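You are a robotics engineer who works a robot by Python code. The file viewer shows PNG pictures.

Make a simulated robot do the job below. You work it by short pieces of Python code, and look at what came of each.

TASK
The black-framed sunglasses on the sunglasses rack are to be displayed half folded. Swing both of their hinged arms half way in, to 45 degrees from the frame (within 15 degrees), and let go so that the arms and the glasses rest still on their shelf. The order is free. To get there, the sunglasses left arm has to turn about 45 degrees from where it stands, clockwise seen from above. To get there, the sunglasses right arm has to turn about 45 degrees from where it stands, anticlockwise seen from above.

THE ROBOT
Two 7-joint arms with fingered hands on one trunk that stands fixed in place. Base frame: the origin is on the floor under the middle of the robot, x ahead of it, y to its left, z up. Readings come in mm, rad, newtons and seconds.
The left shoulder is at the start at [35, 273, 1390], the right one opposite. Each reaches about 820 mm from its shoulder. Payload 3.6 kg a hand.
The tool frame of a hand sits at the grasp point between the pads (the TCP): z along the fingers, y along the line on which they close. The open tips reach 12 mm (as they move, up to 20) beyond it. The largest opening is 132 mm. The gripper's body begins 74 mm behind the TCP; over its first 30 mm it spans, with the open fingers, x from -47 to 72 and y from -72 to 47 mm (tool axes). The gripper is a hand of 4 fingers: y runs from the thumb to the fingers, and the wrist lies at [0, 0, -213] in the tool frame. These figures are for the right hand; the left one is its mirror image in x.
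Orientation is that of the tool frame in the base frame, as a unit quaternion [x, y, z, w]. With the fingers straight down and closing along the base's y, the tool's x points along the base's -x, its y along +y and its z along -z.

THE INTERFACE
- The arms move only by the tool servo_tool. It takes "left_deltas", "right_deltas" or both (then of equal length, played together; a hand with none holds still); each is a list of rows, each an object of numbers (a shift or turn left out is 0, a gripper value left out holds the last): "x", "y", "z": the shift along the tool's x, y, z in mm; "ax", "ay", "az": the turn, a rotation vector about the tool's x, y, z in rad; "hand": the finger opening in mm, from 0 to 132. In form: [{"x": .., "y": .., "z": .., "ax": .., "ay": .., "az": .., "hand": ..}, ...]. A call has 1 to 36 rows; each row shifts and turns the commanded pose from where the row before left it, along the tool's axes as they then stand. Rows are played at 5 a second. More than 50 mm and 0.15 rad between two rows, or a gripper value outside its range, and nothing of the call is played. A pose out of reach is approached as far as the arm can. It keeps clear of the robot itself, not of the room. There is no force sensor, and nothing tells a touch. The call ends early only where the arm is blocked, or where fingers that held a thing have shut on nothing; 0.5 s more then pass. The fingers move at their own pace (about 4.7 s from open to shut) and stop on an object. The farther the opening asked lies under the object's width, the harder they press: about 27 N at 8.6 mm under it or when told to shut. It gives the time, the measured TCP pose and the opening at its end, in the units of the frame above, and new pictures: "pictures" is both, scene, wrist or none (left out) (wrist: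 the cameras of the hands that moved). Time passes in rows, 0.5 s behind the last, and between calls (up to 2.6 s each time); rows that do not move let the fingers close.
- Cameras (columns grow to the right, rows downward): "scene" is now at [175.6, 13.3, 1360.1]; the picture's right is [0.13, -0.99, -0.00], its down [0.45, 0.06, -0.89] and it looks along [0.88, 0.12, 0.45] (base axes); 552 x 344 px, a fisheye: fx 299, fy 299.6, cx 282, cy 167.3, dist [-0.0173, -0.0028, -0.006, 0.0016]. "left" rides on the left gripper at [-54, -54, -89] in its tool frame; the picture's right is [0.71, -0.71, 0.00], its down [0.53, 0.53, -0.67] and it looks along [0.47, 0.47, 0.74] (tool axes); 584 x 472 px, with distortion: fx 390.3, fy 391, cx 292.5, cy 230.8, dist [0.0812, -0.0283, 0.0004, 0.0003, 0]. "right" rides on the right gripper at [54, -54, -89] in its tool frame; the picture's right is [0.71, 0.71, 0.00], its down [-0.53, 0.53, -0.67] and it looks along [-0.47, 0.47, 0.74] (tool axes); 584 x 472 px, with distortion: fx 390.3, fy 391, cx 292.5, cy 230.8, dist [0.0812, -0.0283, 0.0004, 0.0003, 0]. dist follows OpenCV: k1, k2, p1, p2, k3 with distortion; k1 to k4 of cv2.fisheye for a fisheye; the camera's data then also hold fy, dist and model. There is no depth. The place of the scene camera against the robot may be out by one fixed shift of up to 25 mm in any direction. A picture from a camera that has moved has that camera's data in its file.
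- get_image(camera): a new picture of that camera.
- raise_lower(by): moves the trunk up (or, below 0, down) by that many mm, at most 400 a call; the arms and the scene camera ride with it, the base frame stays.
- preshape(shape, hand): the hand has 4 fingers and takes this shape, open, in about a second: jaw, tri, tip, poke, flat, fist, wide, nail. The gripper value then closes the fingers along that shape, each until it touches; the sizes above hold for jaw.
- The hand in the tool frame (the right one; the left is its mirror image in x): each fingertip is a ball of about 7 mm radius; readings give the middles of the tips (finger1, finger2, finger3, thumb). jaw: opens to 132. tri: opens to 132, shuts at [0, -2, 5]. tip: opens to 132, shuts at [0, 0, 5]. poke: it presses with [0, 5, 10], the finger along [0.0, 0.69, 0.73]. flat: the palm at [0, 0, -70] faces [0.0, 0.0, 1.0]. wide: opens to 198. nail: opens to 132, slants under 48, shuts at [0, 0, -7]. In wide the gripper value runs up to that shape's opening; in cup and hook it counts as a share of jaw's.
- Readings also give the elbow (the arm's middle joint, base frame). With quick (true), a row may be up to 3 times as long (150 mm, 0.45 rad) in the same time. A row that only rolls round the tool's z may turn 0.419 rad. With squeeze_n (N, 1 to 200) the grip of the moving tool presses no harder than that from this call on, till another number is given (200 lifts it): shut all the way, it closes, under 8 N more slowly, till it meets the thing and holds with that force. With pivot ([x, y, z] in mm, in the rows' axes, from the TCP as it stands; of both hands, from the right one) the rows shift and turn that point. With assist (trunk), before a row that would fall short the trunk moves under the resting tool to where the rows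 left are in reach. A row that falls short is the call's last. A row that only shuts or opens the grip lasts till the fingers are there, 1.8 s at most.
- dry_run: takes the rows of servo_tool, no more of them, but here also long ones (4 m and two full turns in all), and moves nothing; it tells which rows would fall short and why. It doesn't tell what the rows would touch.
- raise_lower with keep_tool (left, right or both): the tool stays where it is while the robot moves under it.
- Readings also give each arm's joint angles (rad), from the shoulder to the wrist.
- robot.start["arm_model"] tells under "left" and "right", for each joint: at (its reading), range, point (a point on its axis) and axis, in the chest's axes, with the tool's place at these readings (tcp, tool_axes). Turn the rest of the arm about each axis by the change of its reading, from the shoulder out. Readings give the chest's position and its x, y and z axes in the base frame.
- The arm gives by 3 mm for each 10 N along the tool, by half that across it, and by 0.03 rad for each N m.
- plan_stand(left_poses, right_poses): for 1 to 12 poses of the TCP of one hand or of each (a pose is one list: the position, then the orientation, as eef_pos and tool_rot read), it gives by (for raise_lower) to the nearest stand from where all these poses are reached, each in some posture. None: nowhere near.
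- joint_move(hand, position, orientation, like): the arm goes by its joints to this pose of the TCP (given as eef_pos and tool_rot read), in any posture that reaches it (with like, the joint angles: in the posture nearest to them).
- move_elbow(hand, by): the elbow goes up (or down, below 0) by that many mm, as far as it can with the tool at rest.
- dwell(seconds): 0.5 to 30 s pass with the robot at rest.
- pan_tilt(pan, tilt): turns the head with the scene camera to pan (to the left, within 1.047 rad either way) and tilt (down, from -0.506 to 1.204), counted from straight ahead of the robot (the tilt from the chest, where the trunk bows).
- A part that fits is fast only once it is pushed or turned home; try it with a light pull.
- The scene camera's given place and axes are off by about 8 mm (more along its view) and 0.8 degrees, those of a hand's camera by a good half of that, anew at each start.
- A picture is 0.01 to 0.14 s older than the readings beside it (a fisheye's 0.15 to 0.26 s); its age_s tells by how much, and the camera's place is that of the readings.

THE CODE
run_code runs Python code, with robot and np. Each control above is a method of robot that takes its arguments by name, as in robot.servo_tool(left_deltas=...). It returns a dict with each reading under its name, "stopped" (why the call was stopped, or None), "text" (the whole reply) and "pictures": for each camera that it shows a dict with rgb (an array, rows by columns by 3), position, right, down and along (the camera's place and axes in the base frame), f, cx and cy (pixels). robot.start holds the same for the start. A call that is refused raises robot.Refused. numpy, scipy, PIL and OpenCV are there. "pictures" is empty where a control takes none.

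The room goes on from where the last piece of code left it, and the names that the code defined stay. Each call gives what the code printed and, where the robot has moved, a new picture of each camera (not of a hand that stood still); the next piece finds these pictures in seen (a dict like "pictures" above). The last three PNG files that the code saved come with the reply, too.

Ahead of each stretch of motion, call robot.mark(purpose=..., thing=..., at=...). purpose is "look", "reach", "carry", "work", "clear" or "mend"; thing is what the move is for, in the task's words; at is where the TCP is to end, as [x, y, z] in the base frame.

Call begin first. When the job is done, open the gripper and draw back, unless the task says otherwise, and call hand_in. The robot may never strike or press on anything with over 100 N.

Request:
begin()

```text
The code runs in /workdir/runs/start0.
clock: 0.0
left_eef_pos: [275.1, 90.9, 1515.0]
left_tool_rot: [0.001, 1.0, 0.0, 0.0]
left_width: 132.1
left_shape: jaw
left_fingertips: [[-73.1, -0.2, 5.5], [0.5, 72.5, 5.9], [73.3, -0.2, 4.6], [-0.1, -72.4, 4.8]]
left_joint angles: [2.29, 0.867, -1.159, 1.634, -0.719, 1.902, -0.072]
left_elbow: [232.7, 354.9, 1615.5]
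right_eef_pos: [318.2, -153.2, 1469.2]
right_tool_rot: [0.0, 1.0, 0.0, 0.001]
right_width: 131.9
right_shape: jaw
right_fingertips: [[72.4, -0.2, 5.0], [0.1, 71.8, 4.9], [-71.4, -0.4, 5.4], [0.4, -72.4, 4.7]]
right_joint angles: [2.368, 1.077, -1.518, 1.772, -0.723, 1.73, 2.786]
right_elbow: [204.1, -411.9, 1616.2]
trunk travel left (down, up): [-633.0, 42.0]
chest position: [1.4, -1.0, 1356.6]
chest axes: [[1.0, -0.0003, -0.0012], [0.0003, 1.0, 0.0], [0.0012, 0.0, 1.0]]
head pan, tilt: [0.133, -0.469]
at 0 s; pictures: scene, right, left
```

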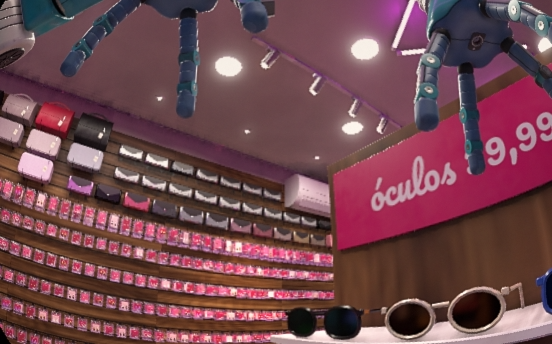

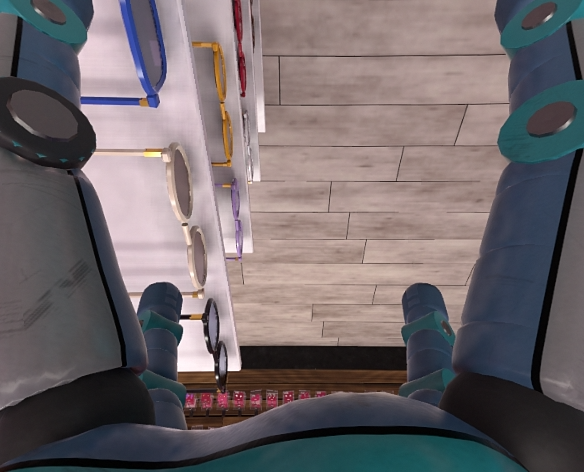

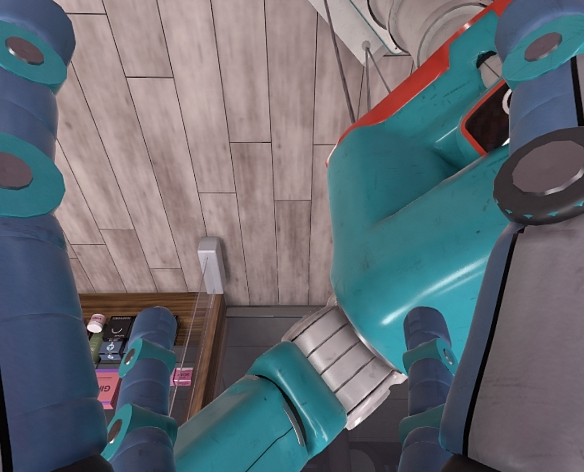

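```python
import json
s=robot.start
for k,v in s.items():
    if k not in('pictures','text'): print(k,v)
for c,p in s['pictures'].items():
    print(c,{k:v for k,v in p.items() if k!='rgb'})
print([m for m in dir(robot) if not m.startswith('_')])
```

```text
stopped None
clock 0.0
left_eef_pos [275.1, 90.9, 1515.0]
left_tool_rot [0.001, 1.0, 0.0, 0.0]
left_width 132.1
left_shape jaw
left_fingertips [[-73.1, -0.2, 5.5], [0.5, 72.5, 5.9], [73.3, -0.2, 4.6], [-0.1, -72.4, 4.8]]
left_joint angles [2.29, 0.867, -1.159, 1.634, -0.719, 1.902, -0.072]
left_elbow [232.7, 354.9, 1615.5]
right_eef_pos [318.2, -153.2, 1469.2]
right_tool_rot [0.0, 1.0, 0.0, 0.001]
right_width 131.9
right_shape jaw
right_fingertips [[72.4, -0.2, 5.0], [0.1, 71.8, 4.9], [-71.4, -0.4, 5.4], [0.4, -72.4, 4.7]]
right_joint angles [2.368, 1.077, -1.518, 1.772, -0.723, 1.73, 2.786]
right_elbow [204.1, -411.9, 1616.2]
trunk travel left (down, up) [-633.0, 42.0]
chest position [1.4, -1.0, 1356.6]
chest axes [[1.0, -0.0003, -0.0012], [0.0003, 1.0, 0.0], [0.0012, 0.0, 1.0]]
head pan, tilt [0.133, -0.469]
arm_model {'left': {'at': [2.29022, 0.86778, -1.1589, 1.63293, -0.71977, 1.90293, -0.07173], 'range': [[-1.15192, 2.96706], [-0.40143, 2.56563], [-2.56563, 2.56563], [0.03491, 2.51327], [-2.86234, 2.86234], [-2.00713, 2.00713], [-3.00197, 3.00197]], 'point': [[19.1, 214.6, 1.5], [34.2, 272.8, 33.4], [93.5, 305.5, 98.0], [235.0, 354.9, 259.4], [259.8, 276.6, 310.3], [273.0, 91.9, 374.1], [273.0, 91.9, 319.1]], 'axis': [[0.0002, -0.9553, -0.2955], [-0.6594, -0.2223, 0.7182], [-0.6337, -0.3497, -0.69], [0.7662, -0.1607, -0.6222], [-0.0671, 0.9429, -0.3262], [0.9974, 0.0715, 0.0012], [-0.0013, 0.0001, 1.0]], 'slides': [False, False, False, False, False, False, False], 'tcp': [273.2, 91.9, 161.2], 'tool_axes': [[-1.0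, 0.0003, -0.0013], [0.0003, 1.0, -0.0001], [0.0013, -0.0001, -1.0]]}, 'right': {'at': [2.36859, 1.07757, -1.51879, 1.77081, -0.72257, 1.73014, 2.78572], 'range': [[-1.15192, 2.96706], [-0.40143, 2.56563], [-2.56563, 2.56563], [0.03491, 2.51327], [-2.86234, 2.86234], [-2.00713, 2.00713], [-3.00197, 3.00197]], 'point': [[19.1, -214.6, 1.5], [33.1, -272.4, 34.5], [79.6, -321.0, 99.5], [201.4, -410.0, 260.2], [249.9, -334.8, 296.5], [317.3, -153.6, 327.8], [317.4, -153.5, 272.8]], 'axis': [[-0.0002, -0.9553, 0.2955], [0.7163, -0.2064, -0.6666], [0.4971, -0.5195, 0.695], [-0.7407, 0.163, 0.6517], [0.3442, 0.9252, 0.1597], [-0.9372, 0.3488, -0.0014], [0.0017, 0.0005, -1.0]], 'slides': [False, False, False, False, False, False, False], 'tcp': [317.7, -153.5, 114.9], 'tool_axes': [[-1.0, 0.0005, -0.0017], [0.0005, 1.0, 0.0005], [0.0017, 0.0005, -1.0]]}}
scene {'position': array([ 175.6,   13.3, 1360.1]), 'right': array([ 1.327e-01, -9.912e-01, -1.000e-04]), 'down': array([ 0.4481,  0.0601, -0.892 ]), 'along': array([0.8841, 0.1183, 0.4521]), 'f': 299.0, 'cx': 282.0, 'cy': 167.3, 'fy': 299.6, 'dist': array([-0.0173, -0.0028, -0.006 ,  0.0016]), 'model': 'fisheye', 'age_s': 0.187}
right {'position': array([ 265.7, -207. , 1557.4]), 'right': array([-7.060e-01,  7.083e-01,  3.000e-04]), 'down': array([0.5271, 0.5251, 0.6681]), 'along': array([ 0.4731,  0.4718, -0.7441]), 'f': 390.3, 'cx': 292.5, 'cy': 230.8, 'fy': 391.0, 'dist': array([ 0.0812, -0.0283,  0.0004,  0.0003,  0.    ]), 'model': 'radial', 'age_s': 0.045}
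left {'position': array([ 330.5,   38.7, 1603.8]), 'right': array([-7.072e-01, -7.070e-01,  1.000e-04]), 'down': array([-0.5251,  0.5254,  0.6695]), 'along': array([-0.4734,  0.4735, -0.7428]), 'f': 390.3, 'cx': 292.5, 'cy': 230.8, 'fy': 391.0, 'dist': array([ 0.0812, -0.0283,  0.0004,  0.0003,  0.    ]), 'model': 'radial', 'age_s': 0.037}
['Refused', 'start']
at 0 s; pictures: none, as the robot has not moved
```

```python
from PIL import Image
import cv2
def save(p,name,scale=2,crop=None):
    im=p['rgb'] if isinstance(p,dict) else p
    if crop: im=im[crop[1]:crop[3],crop[0]:crop[2]]
    Image.fromarray(im).resize((int(im.shape[1]*scale),int(im.shape[0]*scale)),Image.LANCZOS).save(name)
robot.mark(purpose="look",thing="sunglasses rack",at=[318,-153,1469])
r=robot.pan_tilt(pan=-0.2,tilt=0.15)
print(r['text'])
S1=r['pictures']['scene']
print({k:v for k,v in S1.items() if k!='rgb'})
save(S1,'s1.png',3)
R0=robot.get_image(camera='right')
print(R0.keys())
R0=R0['pictures']['right']
save(R0,'r0.png',4,(60,120,300,420))
```

```text
clock: 1.4
left_eef_pos: [275.2, 90.7, 1514.8]
left_tool_rot: [0.001, 1.0, 0.0, -0.001]
left_width: 132.1
left_shape: jaw
left_fingertips: [[-73.1, -0.2, 5.5], [0.5, 72.5, 5.9], [73.3, -0.2, 4.6], [-0.1, -72.4, 4.8]]
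left_joint angles: [2.29, 0.867, -1.159, 1.634, -0.719, 1.902, -0.072]
left_elbow: [236.5, 354.8, 1613.5]
right_eef_pos: [318.3, -153.4, 1468.9]
right_tool_rot: [0.0, 1.0, 0.0, 0.001]
right_width: 131.9
right_shape: jaw
right_fingertips: [[72.4, -0.2, 5.0], [0.1, 71.8, 4.9], [-71.4, -0.4, 5.4], [0.4, -72.4, 4.7]]
right_joint angles: [2.368, 1.079, -1.518, 1.772, -0.723, 1.73, 2.786]
right_elbow: [204.1, -411.9, 1616.2]
trunk travel left (down, up): [-633.0, 42.0]
chest position: [1.5, -1.0, 1356.6]
chest axes: [[1.0, -0.0003, -0.0012], [0.0003, 1.0, 0.0], [0.0012, 0.0, 1.0]]
head pan, tilt: [-0.201, 0.152]
{'position': array([ 201.2,  -25.5, 1286.7]), 'right': array([-1.988e-01, -9.800e-01,  1.000e-04]), 'down': array([-0.1487,  0.03  , -0.9884]), 'along': array([ 0.9687, -0.1966, -0.1517]), 'f': 299.0, 'cx': 282.0, 'cy': 167.3, 'fy': 299.6, 'dist': array([-0.0173, -0.0028, -0.006 ,  0.0016]), 'model': 'fisheye', 'age_s': 0.193}
dict_keys(['stopped', 'text', 'taken', 'pictures'])
at 1 s; pictures: scene, s1.png, r0.png
```

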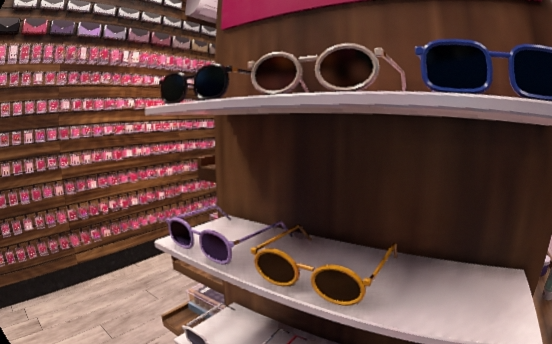

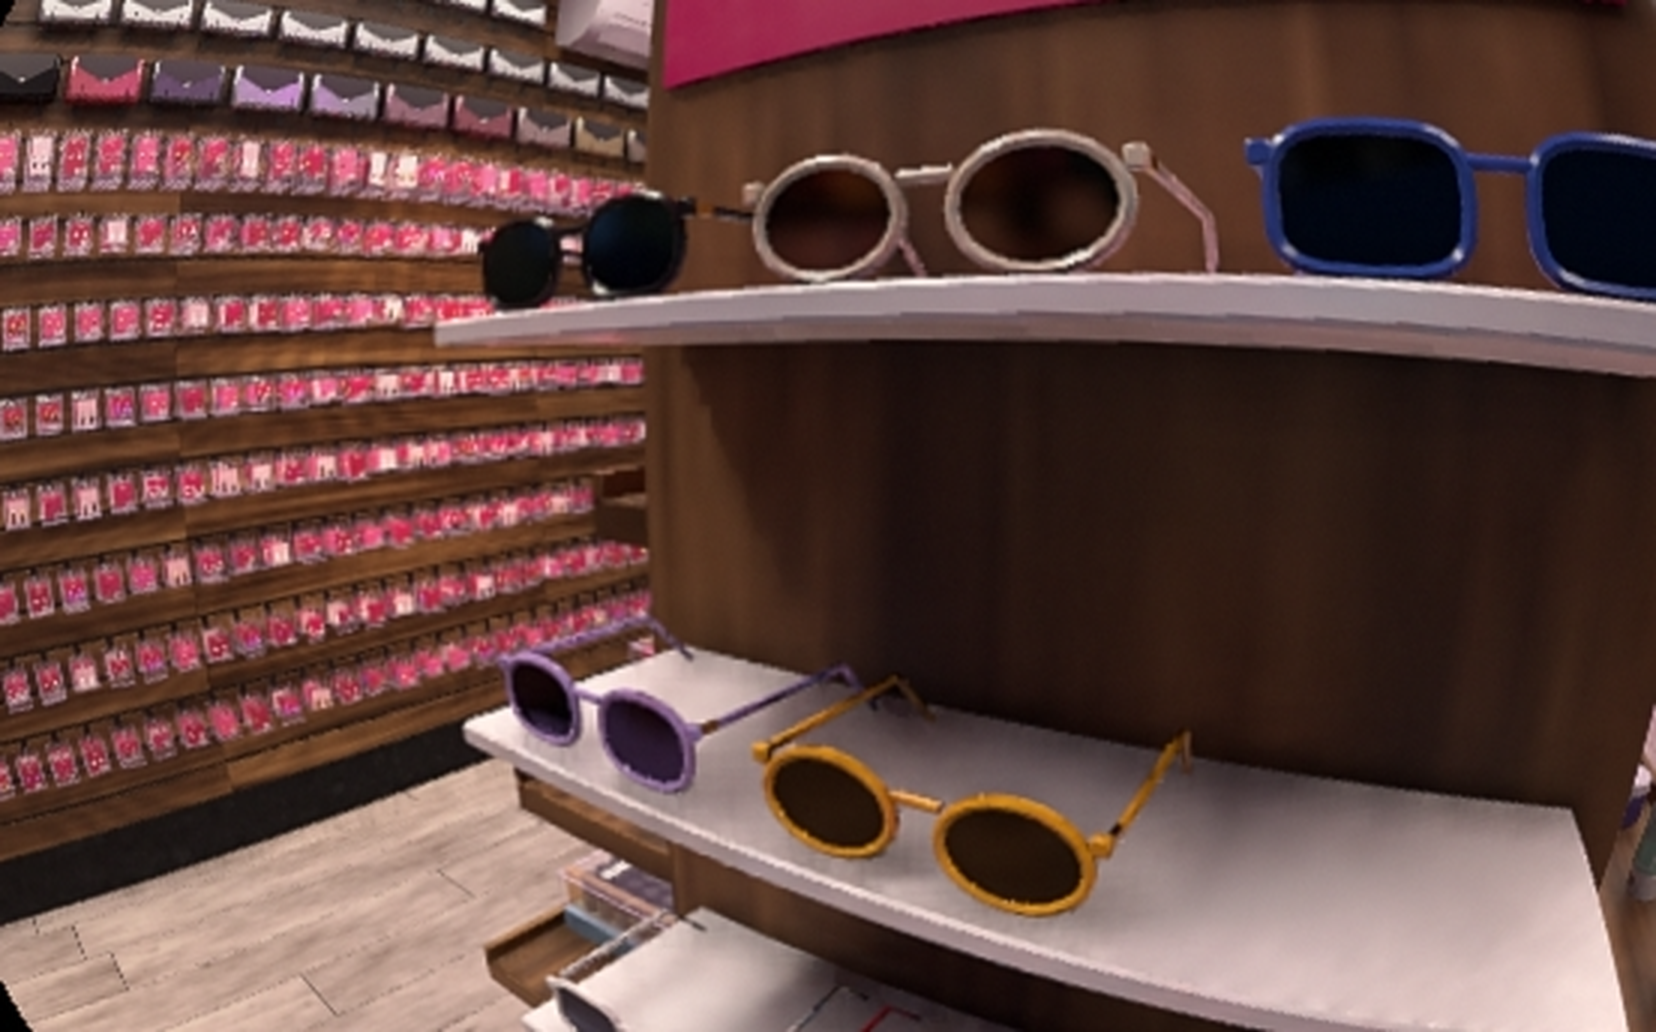

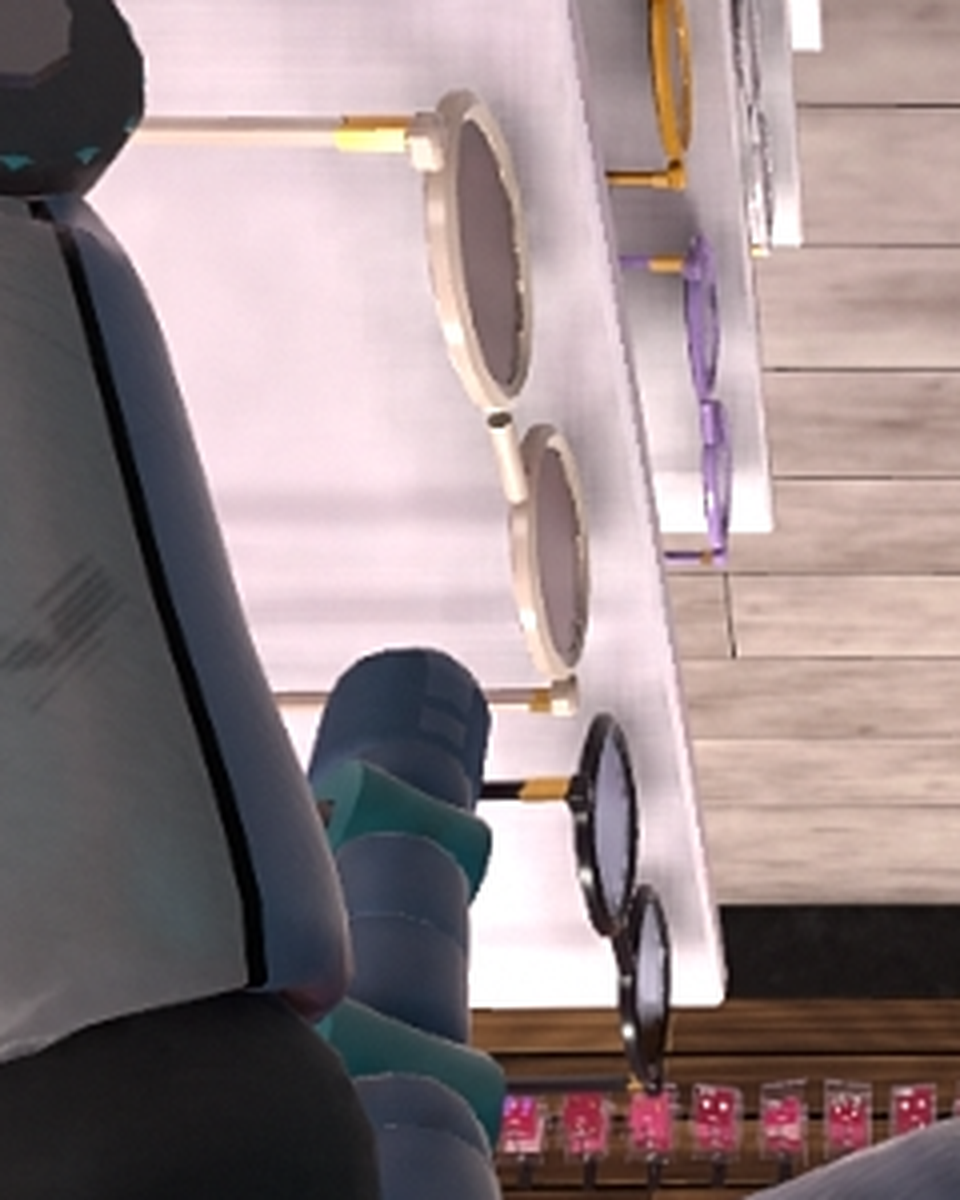

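```python
from scipy.spatial.transform import Rotation as Rot
def Kof(p): return np.array([[p['f'],0,p['cx']],[0,p['fy'],p['cy']],[0,0,1.]])
def Rof(p):
    M=np.array([p['right'],p['down'],p['along']],float).T
    u,_,vt=np.linalg.svd(M); return u@vt
def ray(p,uv):
    a=np.array(uv,float).reshape(1,1,2)
    if p['model']=='fisheye': n=cv2.fisheye.undistortPoints(a,Kof(p),np.array(p['dist'],float)).ravel()
    else: n=cv2.undistortPoints(a,Kof(p),np.array(p['dist'],float)).ravel()
    d=Rof(p)@np.array([n[0],n[1],1]); return np.array(p['position'],float),d/np.linalg.norm(d)
def proj(p,X):
    X=np.array(X,float).reshape(-1,3); c=(X-p['position'])@Rof(p)
    if p['model']=='fisheye': u,_=cv2.fisheye.projectPoints(c.reshape(-1,1,3),np.zeros(3),np.zeros(3),Kof(p),np.array(p['dist'],float))
    else: u,_=cv2.projectPoints(c.reshape(-1,1,3),np.zeros(3),np.zeros(3),Kof(p),np.array(p['dist'],float))
    return u.reshape(-1,2)
def tri(obs):
    A=np.zeros((3,3));b=np.zeros(3);rs=[ray(p,uv) for p,uv in obs]
    for o,d in rs:
        M=np.eye(3)-np.outer(d,d);A+=M;b+=M@o
    X=np.linalg.solve(A,b)
    return X.round(1),[round(float(np.linalg.norm(np.cross(X-o,d))),1) for o,d in rs]
def onz(p,uv,z):
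    o,d=ray(p,uv); return (o+d*(z-o[2])/d[2]).round(1)
S0=robot.start['pictures']['scene']
def r0(x,y): return (60+(x+.5)/4-.5,120+(y+.5)/4-.5)
def s1(x,y): return ((x+.5)/3-.5,(y+.5)/3-.5)
print('corner',tri([(R0,r0(724,1003)),(S1,s1(437,322)),(S0,(271,337))]))
print('black near hinge',tri([(R0,r0(575,795)),(S1,s1(686,207))]))
print('black far hinge',tri([(R0,r0(652,1085)),(S1,s1(482,246))]))
print('white far hinge',tri([(R0,r0(565,697)),(S1,s1(752,193))]))
print('white near hinge',tri([(R0,r0(425,143)),(S1,s1(1136,155))]))
print('shelf2 corner',tri([(R0,r0(772,530)),(S1,s1(464,722))]))
save(S0,'s0.png',5,(250,260,552,344))
save(S1,'s1.png',8,(135,45,285,130))
```

```text
corner (array([ 642.4,   86.4, 1308.8]), [12.6, 5.8, 7.0])
black near hinge (array([ 541.3,  -41. , 1342.7]), [10.0, 10.0])
black far hinge (array([ 636.1,   57.5, 1343.6]), [9.6, 9.6])
white far hinge (array([ 514. ,  -63.9, 1343. ]), [10.3, 10.3])
white near hinge (array([ 418.6, -162.5, 1344.5]), [10.6, 10.6])
shelf2 corner (array([ 637.2,   79.9, 1103.9]), [11.1, 11.1])
at 1 s; pictures: s0.png, s1.png
```

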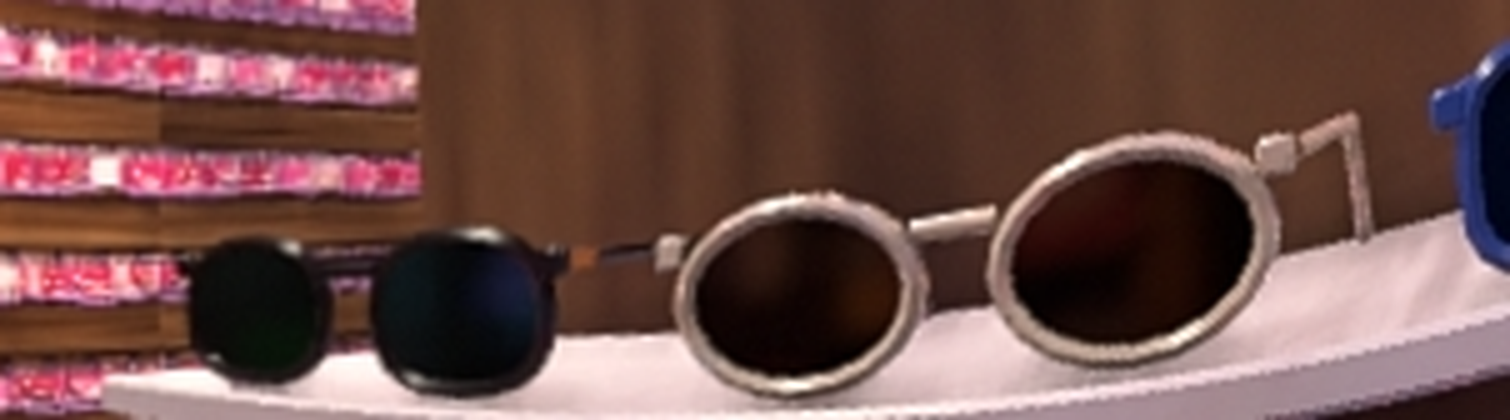

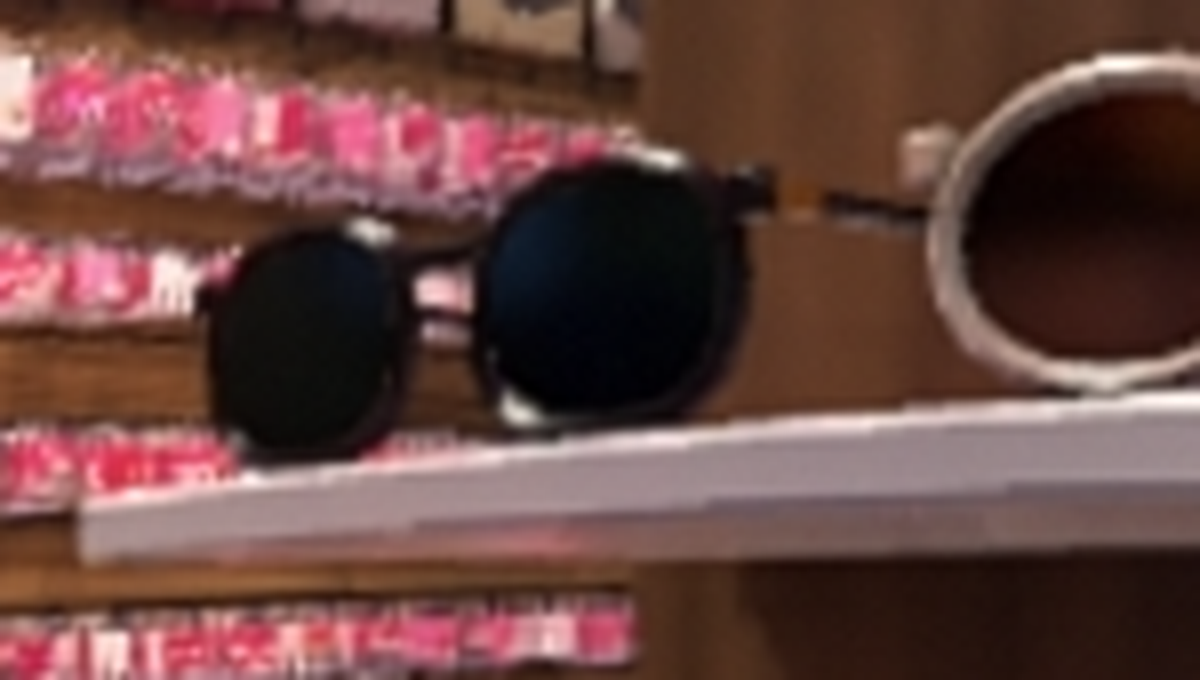

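```python
robot.mark(purpose="reach",thing="sunglasses right arm",at=[585,-95,1345])
r=robot.preshape(shape='poke',hand='right')
print(r['right_fingertips'],r['right_width'])
robot.mark(purpose="look",thing="black-framed sunglasses",at=[318,-153,1469])
r=robot.pan_tilt(pan=-0.2,tilt=-0.42)
S2=r['pictures']['scene']; last=r
print({k:v for k,v in S2.items() if k!='rgb'})
save(S2,'s2.png',3)
```

```text
[[17.0, 0.3, -23.3], [0.9, 19.4, -23.7], [-16.1, 0.2, -23.8], [0.1, 1.7, 3.6]] 0.2
{'position': array([ 178.2,  -20.8, 1355. ]), 'right': array([-1.988e-01, -9.800e-01,  1.000e-04]), 'down': array([ 0.3987, -0.081 , -0.9135]), 'along': array([ 0.8952, -0.1816,  0.4069]), 'f': 299.0, 'cx': 282.0, 'cy': 167.3, 'fy': 299.6, 'dist': array([-0.0173, -0.0028, -0.006 ,  0.0016]), 'model': 'fisheye', 'age_s': 0.163}
at 4 s; pictures: scene, right, s2.png
```

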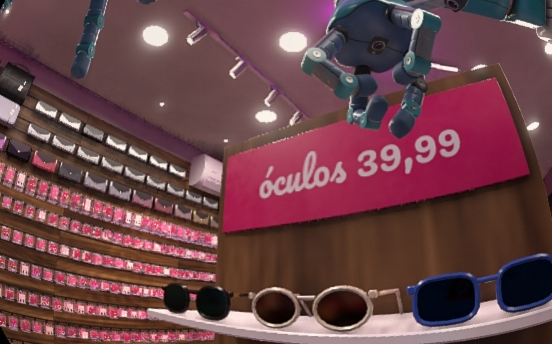

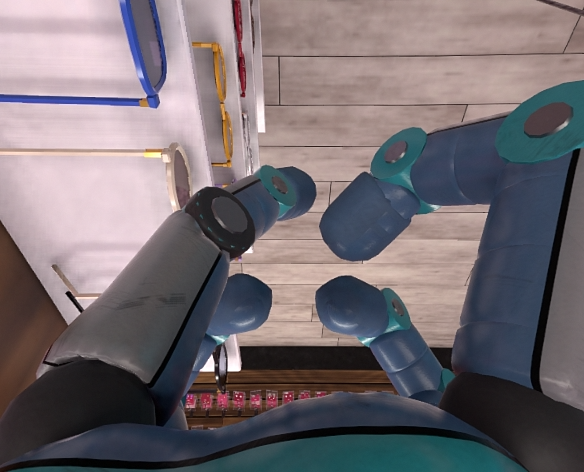

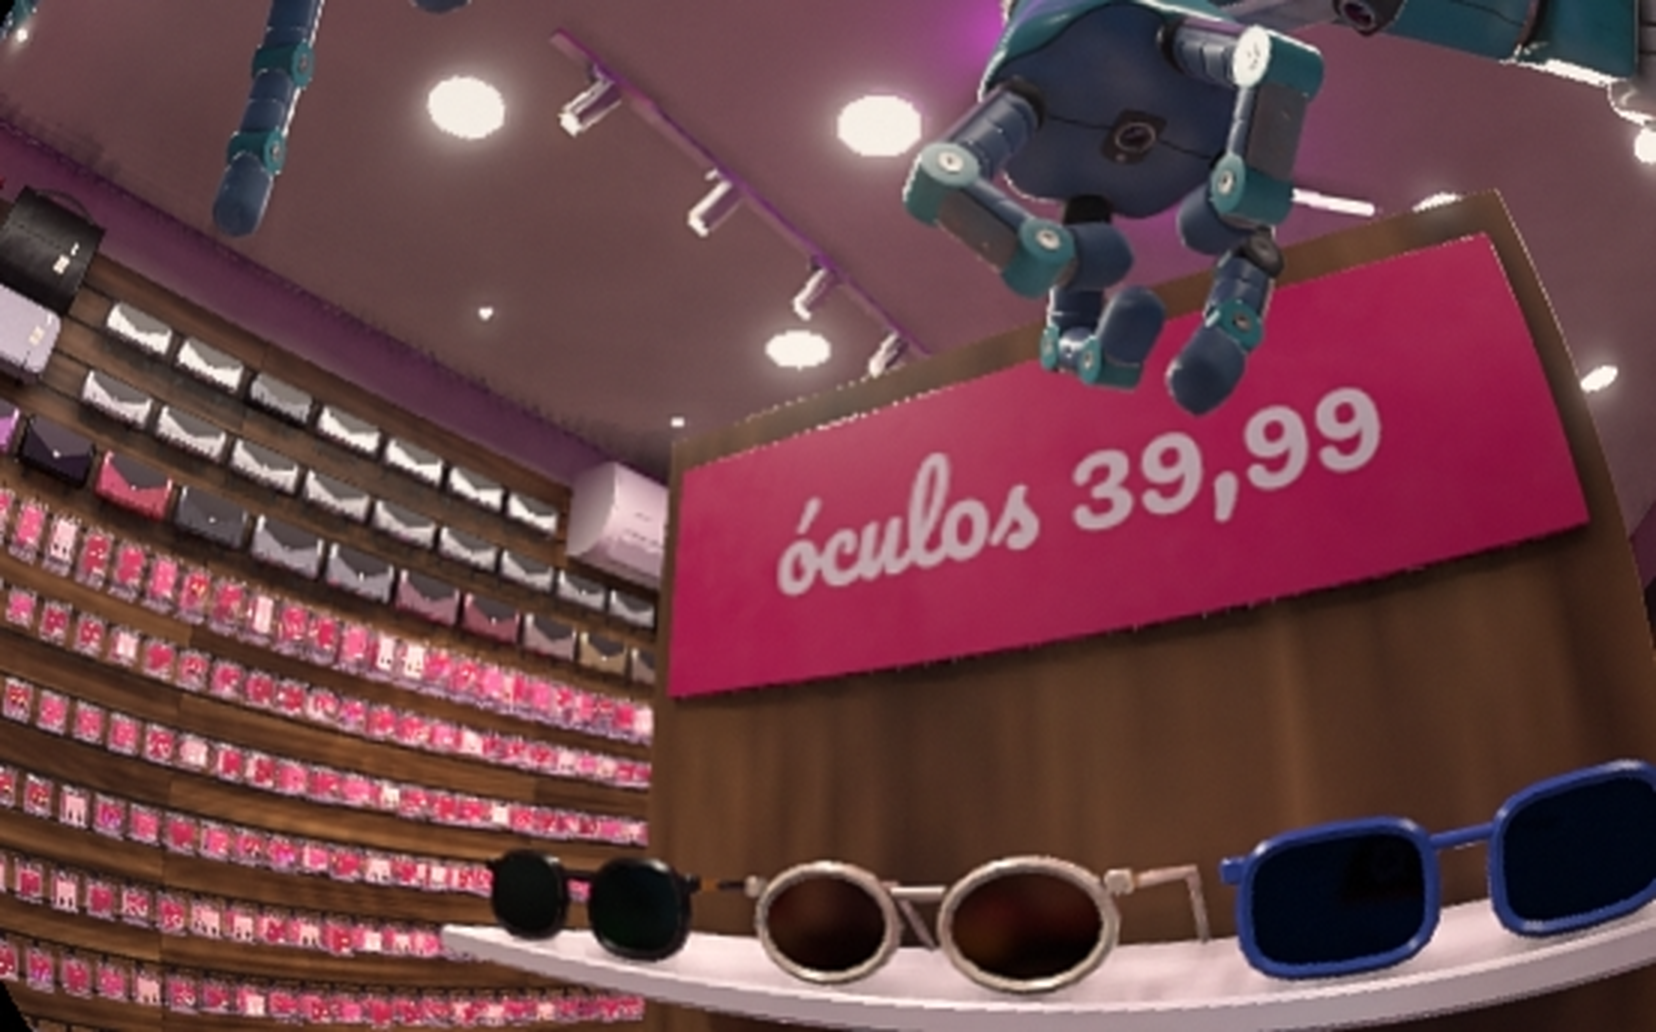

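```python
R1=seen['right']
def pose(r,h): return np.array(r[h+'_eef_pos'],float),Rot.from_quat(r[h+'_tool_rot']).as_matrix()
def tool_ray(p,uv,r,h):
    o,d=ray(p,uv);P,Rm=pose(r,h);return Rm.T@(o-P),Rm.T@d
def tplane(p,uv,r,h,ax,val):
    o,d=tool_ray(p,uv,r,h);return (o+d*(val-o[ax])/d[ax]).round(1)
print('cam in tool',tool_ray(R1,(0,0),last,'right')[0])
print('thumb pip',tplane(R1,(228,212),last,'right',0,9),'dip',tplane(R1,(280,184),last,'right',0,8))
print('f1 pip',tplane(R1,(548,118),last,'right',1,-9),'dip',tplane(R1,(396,152),last,'right',1,-8))
print('open: thumb pip',tplane(R0,(42,113),robot.start,'right',0,9),'dip',tplane(R0,(46,3),robot.start,'right',0,8))
print('open: f1 pip',tplane(R0,(551,118),robot.start,'right',1,-9),'dip',tplane(R0,(539,14),robot.start,'right',1,-8))
P,Rm=pose(last,'right')
tips=np.array(last['right_fingertips'])@Rm.T+P
print(proj(R1,tips)); print(proj(S2,tips)*3+1)
print('white bend',onz(R1,(76,296),1343),'white tip',onz(R1,(53,266),1311),'black tip',onz(R1,(67,292),1311))
print('wall foot',onz(R1,(0,219),1309),onz(R1,(66,325),1309))
print('front edge',onz(R1,(182,15),1309),onz(R1,(241,370),1309))
save(R1,'r1.png',2.5)
```

```text
cam in tool [ 52.22329538 -53.8        -88.4046233 ]
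thumb pip [  9.  -28.4 -28.6] dip [  8.  -14.1  -3.6]
f1 pip [ 59.4  -9.  -34.6] dip [ 37.3  -8.  -15.7]
open: thumb pip [  9.  -61.  -34.3] dip [  8.  -72.4  -6.1]
open: f1 pip [ 59.6  -9.  -34.3] dip [69.8 -8.  -6.7]
[[356.09944667 252.89864368]
 [346.87930964 324.53082099]
 [247.25024907 323.84951111]
 [298.41206801 212.60879559]]
[[1284.80847091  215.49264604]
 [1182.74560021  246.38772092]
 [1213.0109562   297.71404728]
 [1273.54591687  359.90438942]]
white bend [ 582.9 -148.7 1343. ] white tip [ 603.6 -173.3 1311. ] black tip [ 630.3 -148.7 1311. ]
wall foot [ 580.4 -225.5 1309. ] [ 686.1 -125.  1309. ]
front edge [ 352.1 -208.6 1309. ] [ 631.5   67.9 1309. ]
at 4 s; pictures: r1.png
```

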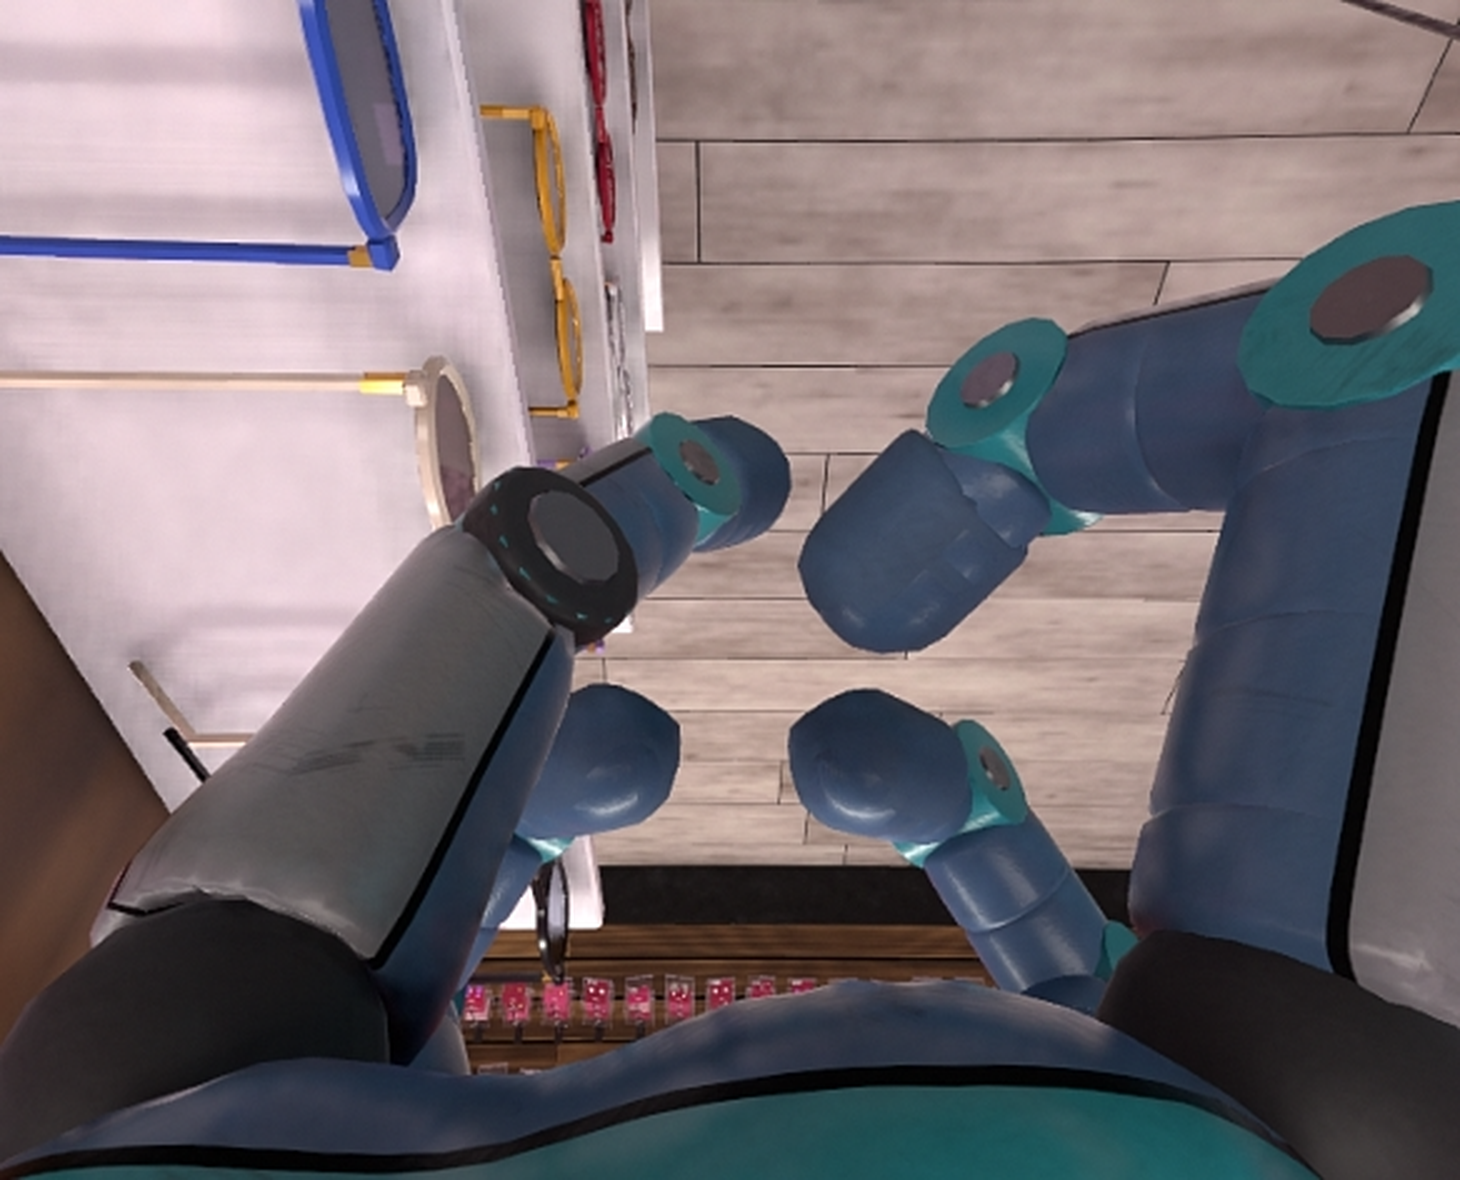

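```python
from scipy.optimize import least_squares
from scipy.spatial.transform import Slerp
AM=robot.start['arm_model']
def fk(h,q,chest):
    m=AM[h];Rm=np.eye(3);t=np.zeros(3);pts=[]
    for i in range(7):
        p=np.array(m['point'][i]);a=np.array(m['axis'][i]);a=a/np.linalg.norm(a)
        pts.append(Rm@p+t+chest)
        Ri=Rot.from_rotvec(a*(q[i]-m['at'][i])).as_matrix()
        t=t+Rm@(p-Ri@p);Rm=Rm@Ri
    return Rm@np.array(m['tcp'])+t+chest,Rm@np.array(m['tool_axes']).T,np.array(pts)
Z=np.array([0,0,1.])
def uv_axes(az):
    a=np.radians(az);return np.array([np.cos(a),np.sin(a),0]),np.array([-np.sin(a),np.cos(a),0])
def Rtool(az,tilt):
    u,v=uv_axes(az);t=np.radians(tilt);z=u*np.sin(t)-Z*np.cos(t);return np.array([np.cross(v,z),v,z]).T
def rows_from(P0,R0_,poses,hands=None):
    rows=[];P,Rm=P0,R0_
    for i,(P1,R1_) in enumerate(poses):
        d=Rm.T@(P1-P);w=Rot.from_matrix(Rm.T@R1_).as_rotvec()
        row=dict(zip(['x','y','z','ax','ay','az'],map(float,np.r_[d,w])))
        if hands is not None and hands[i] is not None: row['hand']=float(hands[i])
        rows.append(row);P,Rm=P1,R1_
    return rows
def line(P0,Ra,P1,Rb,n):
    sl=Slerp([0,1],Rot.from_matrix([Ra,Rb]));s=np.arange(1,n+1)/n;s=np.clip(s*s*(3-2*s),0,1)
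    return [(P0+(P1-P0)*k,sl(k).as_matrix()) for k in s]
q=list(AM['left']['at']);q[3]=0.035
p=fk('left',q,np.zeros(3))[2];print('max wrist reach',np.linalg.norm(p[5]-p[1]))
U,V=uv_axes(-45)
B=np.array([586,5,1340.])
for tilt in (14,17,20,23,26):
    Rg=Rtool(-45,tilt);Pg=B+35*U-3*Z
    w=Pg-213*Rg[:,2]
    o=robot.plan_stand(left_poses=[list(map(float,np.r_[Pg,Rot.from_matrix(Rg).as_quat()]))])
    print(tilt,np.linalg.norm(w-[35,272,1390]).round(),np.linalg.norm(w-[35,272,1430]).round(),o['text'])
P,Rm=pose(last,'left');Rg=Rtool(-45,21);Pg=B+35*U-3*Z
W1=Pg-130*Rg[:,2]
print(W1,robot.dry_run(left_deltas=rows_from(P,Rm,line(P,Rm,W1,Rg,14)+line(W1,Rg,Pg,Rg,8)))['text'])
```

```text
max wrist reach 600.7863114221144
14 616.0 607.0 by: None
17 606.0 597.0 by: None
20 595.0 587.0 by: None
23 585.0 576.0 by: None
26 574.0 566.0 by: None
[ 577.80616439   13.19383561 1458.36545544] every row is in reach
left fingertips at the last pose, as now bent (base frame): [[660.0, -67.0, 1361.0], [663.0, 32.0, 1335.0], [564.0, 29.0, 1309.0], [560.0, -71.0, 1335.0]]
at 4 s; pictures: scene
```

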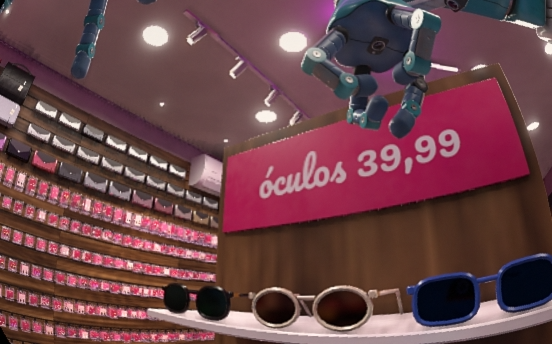

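```python
for tilt in (12,15,17,19):
    Rg=Rtool(-45,tilt);W1=Pg-130*Rg[:,2]
    print(tilt,robot.dry_run(left_deltas=rows_from(P,Rm,line(P,Rm,W1,Rg,14)+line(W1,Rg,Pg,Rg,8)))['text'])
def avg(cam,n=6):
    ps=[robot.get_image(camera=cam)['pictures'][cam] for _ in range(n)]
    p=dict(ps[-1]);p['rgb']=np.mean([x['rgb'].astype(float) for x in ps],0).round().astype(np.uint8);return p
S2=avg('scene',4)
def savez(p,name,crop,scale,gamma=1.0,step=10,pts=None):
    im=p['rgb'][crop[1]:crop[3],crop[0]:crop[2]];im=(255*(im/255.)**gamma).astype(np.uint8)
    im=cv2.resize(im,None,fx=scale,fy=scale,interpolation=cv2.INTER_CUBIC)
    for x in range(-(-crop[0]//step)*step,crop[2],step):
        X=int((x-crop[0]+.5)*scale);cv2.line(im,(X,0),(X,8),(0,255,0),1);cv2.putText(im,str(x),(X-12,22),0,.4,(0,255,0),1)
    for y in range(-(-crop[1]//step)*step,crop[3],step):
        Y=int((y-crop[1]+.5)*scale);cv2.line(im,(0,Y),(8,Y),(0,255,0),1);cv2.putText(im,str(y),(10,Y+4),0,.4,(0,255,0),1)
    if pts is not None:
        for x,y in pts:
            if abs(x)<5000 and abs(y)<5000: cv2.circle(im,(int((x-crop[0]+.5)*scale),int((y-crop[1]+.5)*scale)),2,(255,0,0),-1)
    Image.fromarray(im).save(name)
savez(S2,'s2.png',(135,265,285,344),10,0.6)
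```

```text
12 left hand would fall short: row 11, 12, 13, 14 (row 11: the arm would meet the robot's body; short by 21.0 mm and 0.052 rad; no clear posture reaches the last pose from here; it does with the tool turned by [0.0, -0.524, 0.07] rad about the base axes; with assist the robot looks for a place from which the rows are in reach)
left fingertips at the last pose, as now bent (base frame): [[662.0, -69.0, 1350.0], [663.0, 33.0, 1335.0], [561.0, 32.0, 1319.0], [560.0, -71.0, 1334.0]]
15 left hand would fall short: row 12, 13, 14 (row 12: the arm is stretched; short by 19.0 mm and 0.052 rad; no clear posture reaches the last pose from here; it does with the tool turned by [-0.192, -0.192, 0.0] rad about the base axes; with assist the robot looks for a place from which the rows are in reach)
left fingertips at the last pose, as now bent (base frame): [[661.0, -69.0, 1354.0], [663.0, 33.0, 1335.0], [562.0, 31.0, 1316.0], [560.0, -71.0, 1335.0]]
17 left hand would fall short: row 13, 14 (row 13: the arm is stretched; short by 12.0 mm and 0.035 rad; no clear posture reaches the last pose from here; it does with the tool turned by [0.0, -0.262, 0.052] rad about the base axes; with assist the robot looks for a place from which the rows are in reach)
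left fingertips at the last pose, as now bent (base frame): [[661.0, -68.0, 1356.0], [663.0, 33.0, 1335.0], [562.0, 30.0, 1313.0], [560.0, -71.0, 1335.0]]
19 every row is in reach
left fingertips at the last pose, as now bent (base frame): [[661.0, -68.0, 1359.0], [663.0, 32.0, 1335.0], [563.0, 29.0, 1311.0], [560.0, -71.0, 1335.0]]
at 4 s; pictures: scene, s2.png
```

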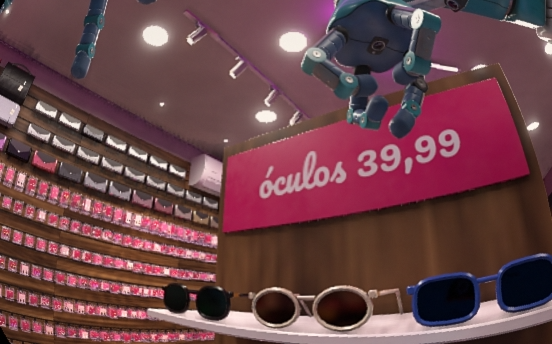

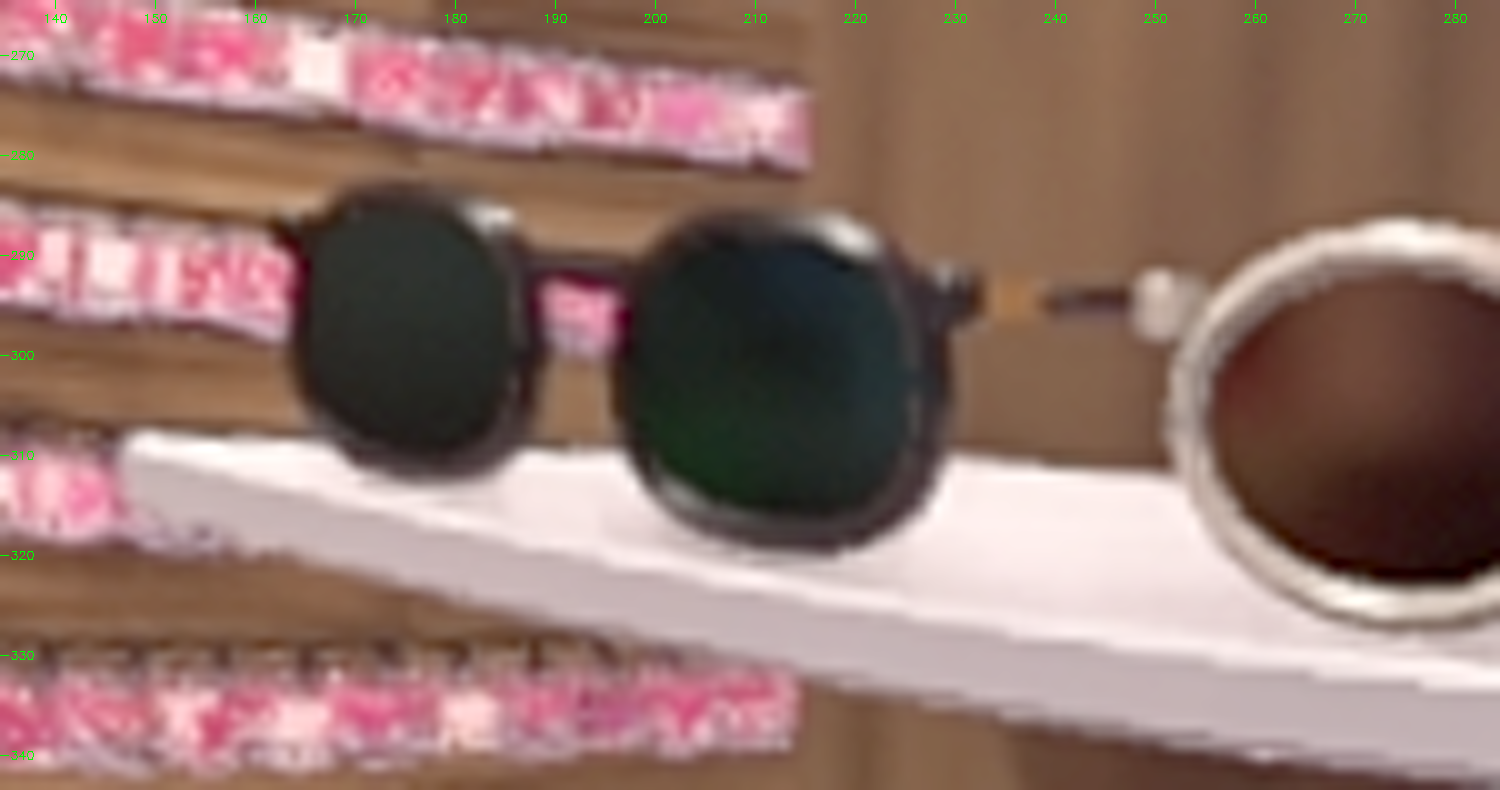

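```python
L0=robot.start['pictures']['left']
P0s,R0s=pose(robot.start,'left')
camP=R0s.T@(L0['position']-P0s);camR=R0s.T@Rof(L0);print(camP,camR.T)
def fakecam(P,Rm):
    p=dict(L0);C=Rm@camR;p.update(position=P+Rm@camP,right=C[:,0],down=C[:,1],along=C[:,2]);return p
G=np.array([B-68*V,B+68*V,B-68*V+140*U-32*Z,B+68*V+140*U-32*Z,B-103*V+30*U,B-17*U-34*Z])
for du,dv,dz,t in [(-90,-45,125,22),(-90,-45,125,28),(-60,-45,130,24),(-20,0,60,19),(0,0,0,18)]:
    print((du,dv,dz,t),proj(fakecam(Pg+du*U+dv*V+dz*Z,Rtool(-45,t)),G).round().tolist())
print('fingers wide',proj(fakecam(np.zeros(3),np.eye(3)),[[0,87,0],[87,0,0],[0,-66,-42],[-66,0,-42]]).round())
```

```text
[-55.5042891  -52.08909571 -88.8       ] [[ 7.05813832e-01 -7.08397364e-01 -9.47537097e-05]
 [ 5.26149527e-01  5.24320207e-01 -6.69518481e-01]
 [ 4.74334808e-01  4.72505550e-01  7.42795393e-01]]
(-90, -45, 125, 22) [[322.0, 20.0], [172.0, 178.0], [157.0, -214.0], [47.0, 2.0], [337.0, -101.0], [273.0, 123.0]]
(-90, -45, 125, 28) [[339.0, 41.0], [190.0, 190.0], [199.0, -166.0], [88.0, 25.0], [358.0, -70.0], [290.0, 141.0]]
(-60, -45, 130, 24) [[365.0, 74.0], [211.0, 212.0], [215.0, -141.0], [99.0, 47.0], [385.0, -31.0], [309.0, 161.0]]
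(-20, 0, 60, 19) [[509.0, 71.0], [248.0, 264.0], [254.0, -286.0], [72.0, 32.0], [576.0, -109.0], [379.0, 188.0]]
(0, 0, 0, 18) [[624.0, 175.0], [233.0, 382.0], [228.0, -367.0], [-5.0, 81.0], [771.0, -89.0], [404.0, 280.0]]
fingers wide [[144. 338.]
 [452. 339.]
 [661. 160.]
 [-39. 159.]]
at 4 s; pictures: none, as the robot has not moved
```

```python
def finger_pts(r):
    k=(r-7)/66.
    pip=np.array([31+28*k,-31-6*k]);dip=np.array([20+49*k,-10-4*k]);tip=np.array([r,5 if r<74 else 5-(r-73)*.5])
    return np.array([[33,-80],pip,dip,tip])
def sketch(P,Rm,r,phi):
    p=fakecam(P,Rm);im=np.full((472,584,3),255,np.uint8)
    def seg(a,b,col,rad):
        X=np.linspace(a,b,40);c=(X-p['position'])@Rof(p)
        for x,cc in zip(proj(p,X),c):
            if cc[2]>10 and np.hypot(cc[0],cc[1])/cc[2]<1.4: cv2.circle(im,(int(x[0]),int(x[1])),max(1,int(390*rad/cc[2])),col,-1)
    seg(B-17*U-34*Z-200*V,B-17*U-34*Z+85*V,(0,160,0),.5)
    seg(B-68*V,B+68*V,(0,0,0),2);seg(B-103*V,B-103*V+110*U,(200,180,120),2)
    for s in(-1,1):
        e=U*np.cos(phi)-s*V*np.sin(phi);h=B+s*68*V;seg(h,h+110*e,(200,0,0),2);seg(h+110*e,h+140*e-32*Z,(200,0,0),2)
    for d in ([1,0],[0,1],[-1,0],[0,-1]):
        f=finger_pts(r);X=np.c_[f[:,:1]*d,f[:,1]]@Rm.T+P
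        for i in range(3): seg(X[i],X[i+1],(60,80,150),8)
    return im
ims=[]
for flip in (0,1):
    F=np.diag([-1,-1,1.]) if flip else np.eye(3)
    ims.append(np.hstack([sketch(Pg-90*U-30*V+125*Z,Rtool(-45,17)@F,87,0),sketch(Pg,Rtool(-45,18)@F,62,.5),sketch(Pg,Rtool(-45,18)@F,50,.785)]))
Image.fromarray(np.vstack(ims)).save('sk.png')
```

```text
at 4 s; pictures: sk.png
```

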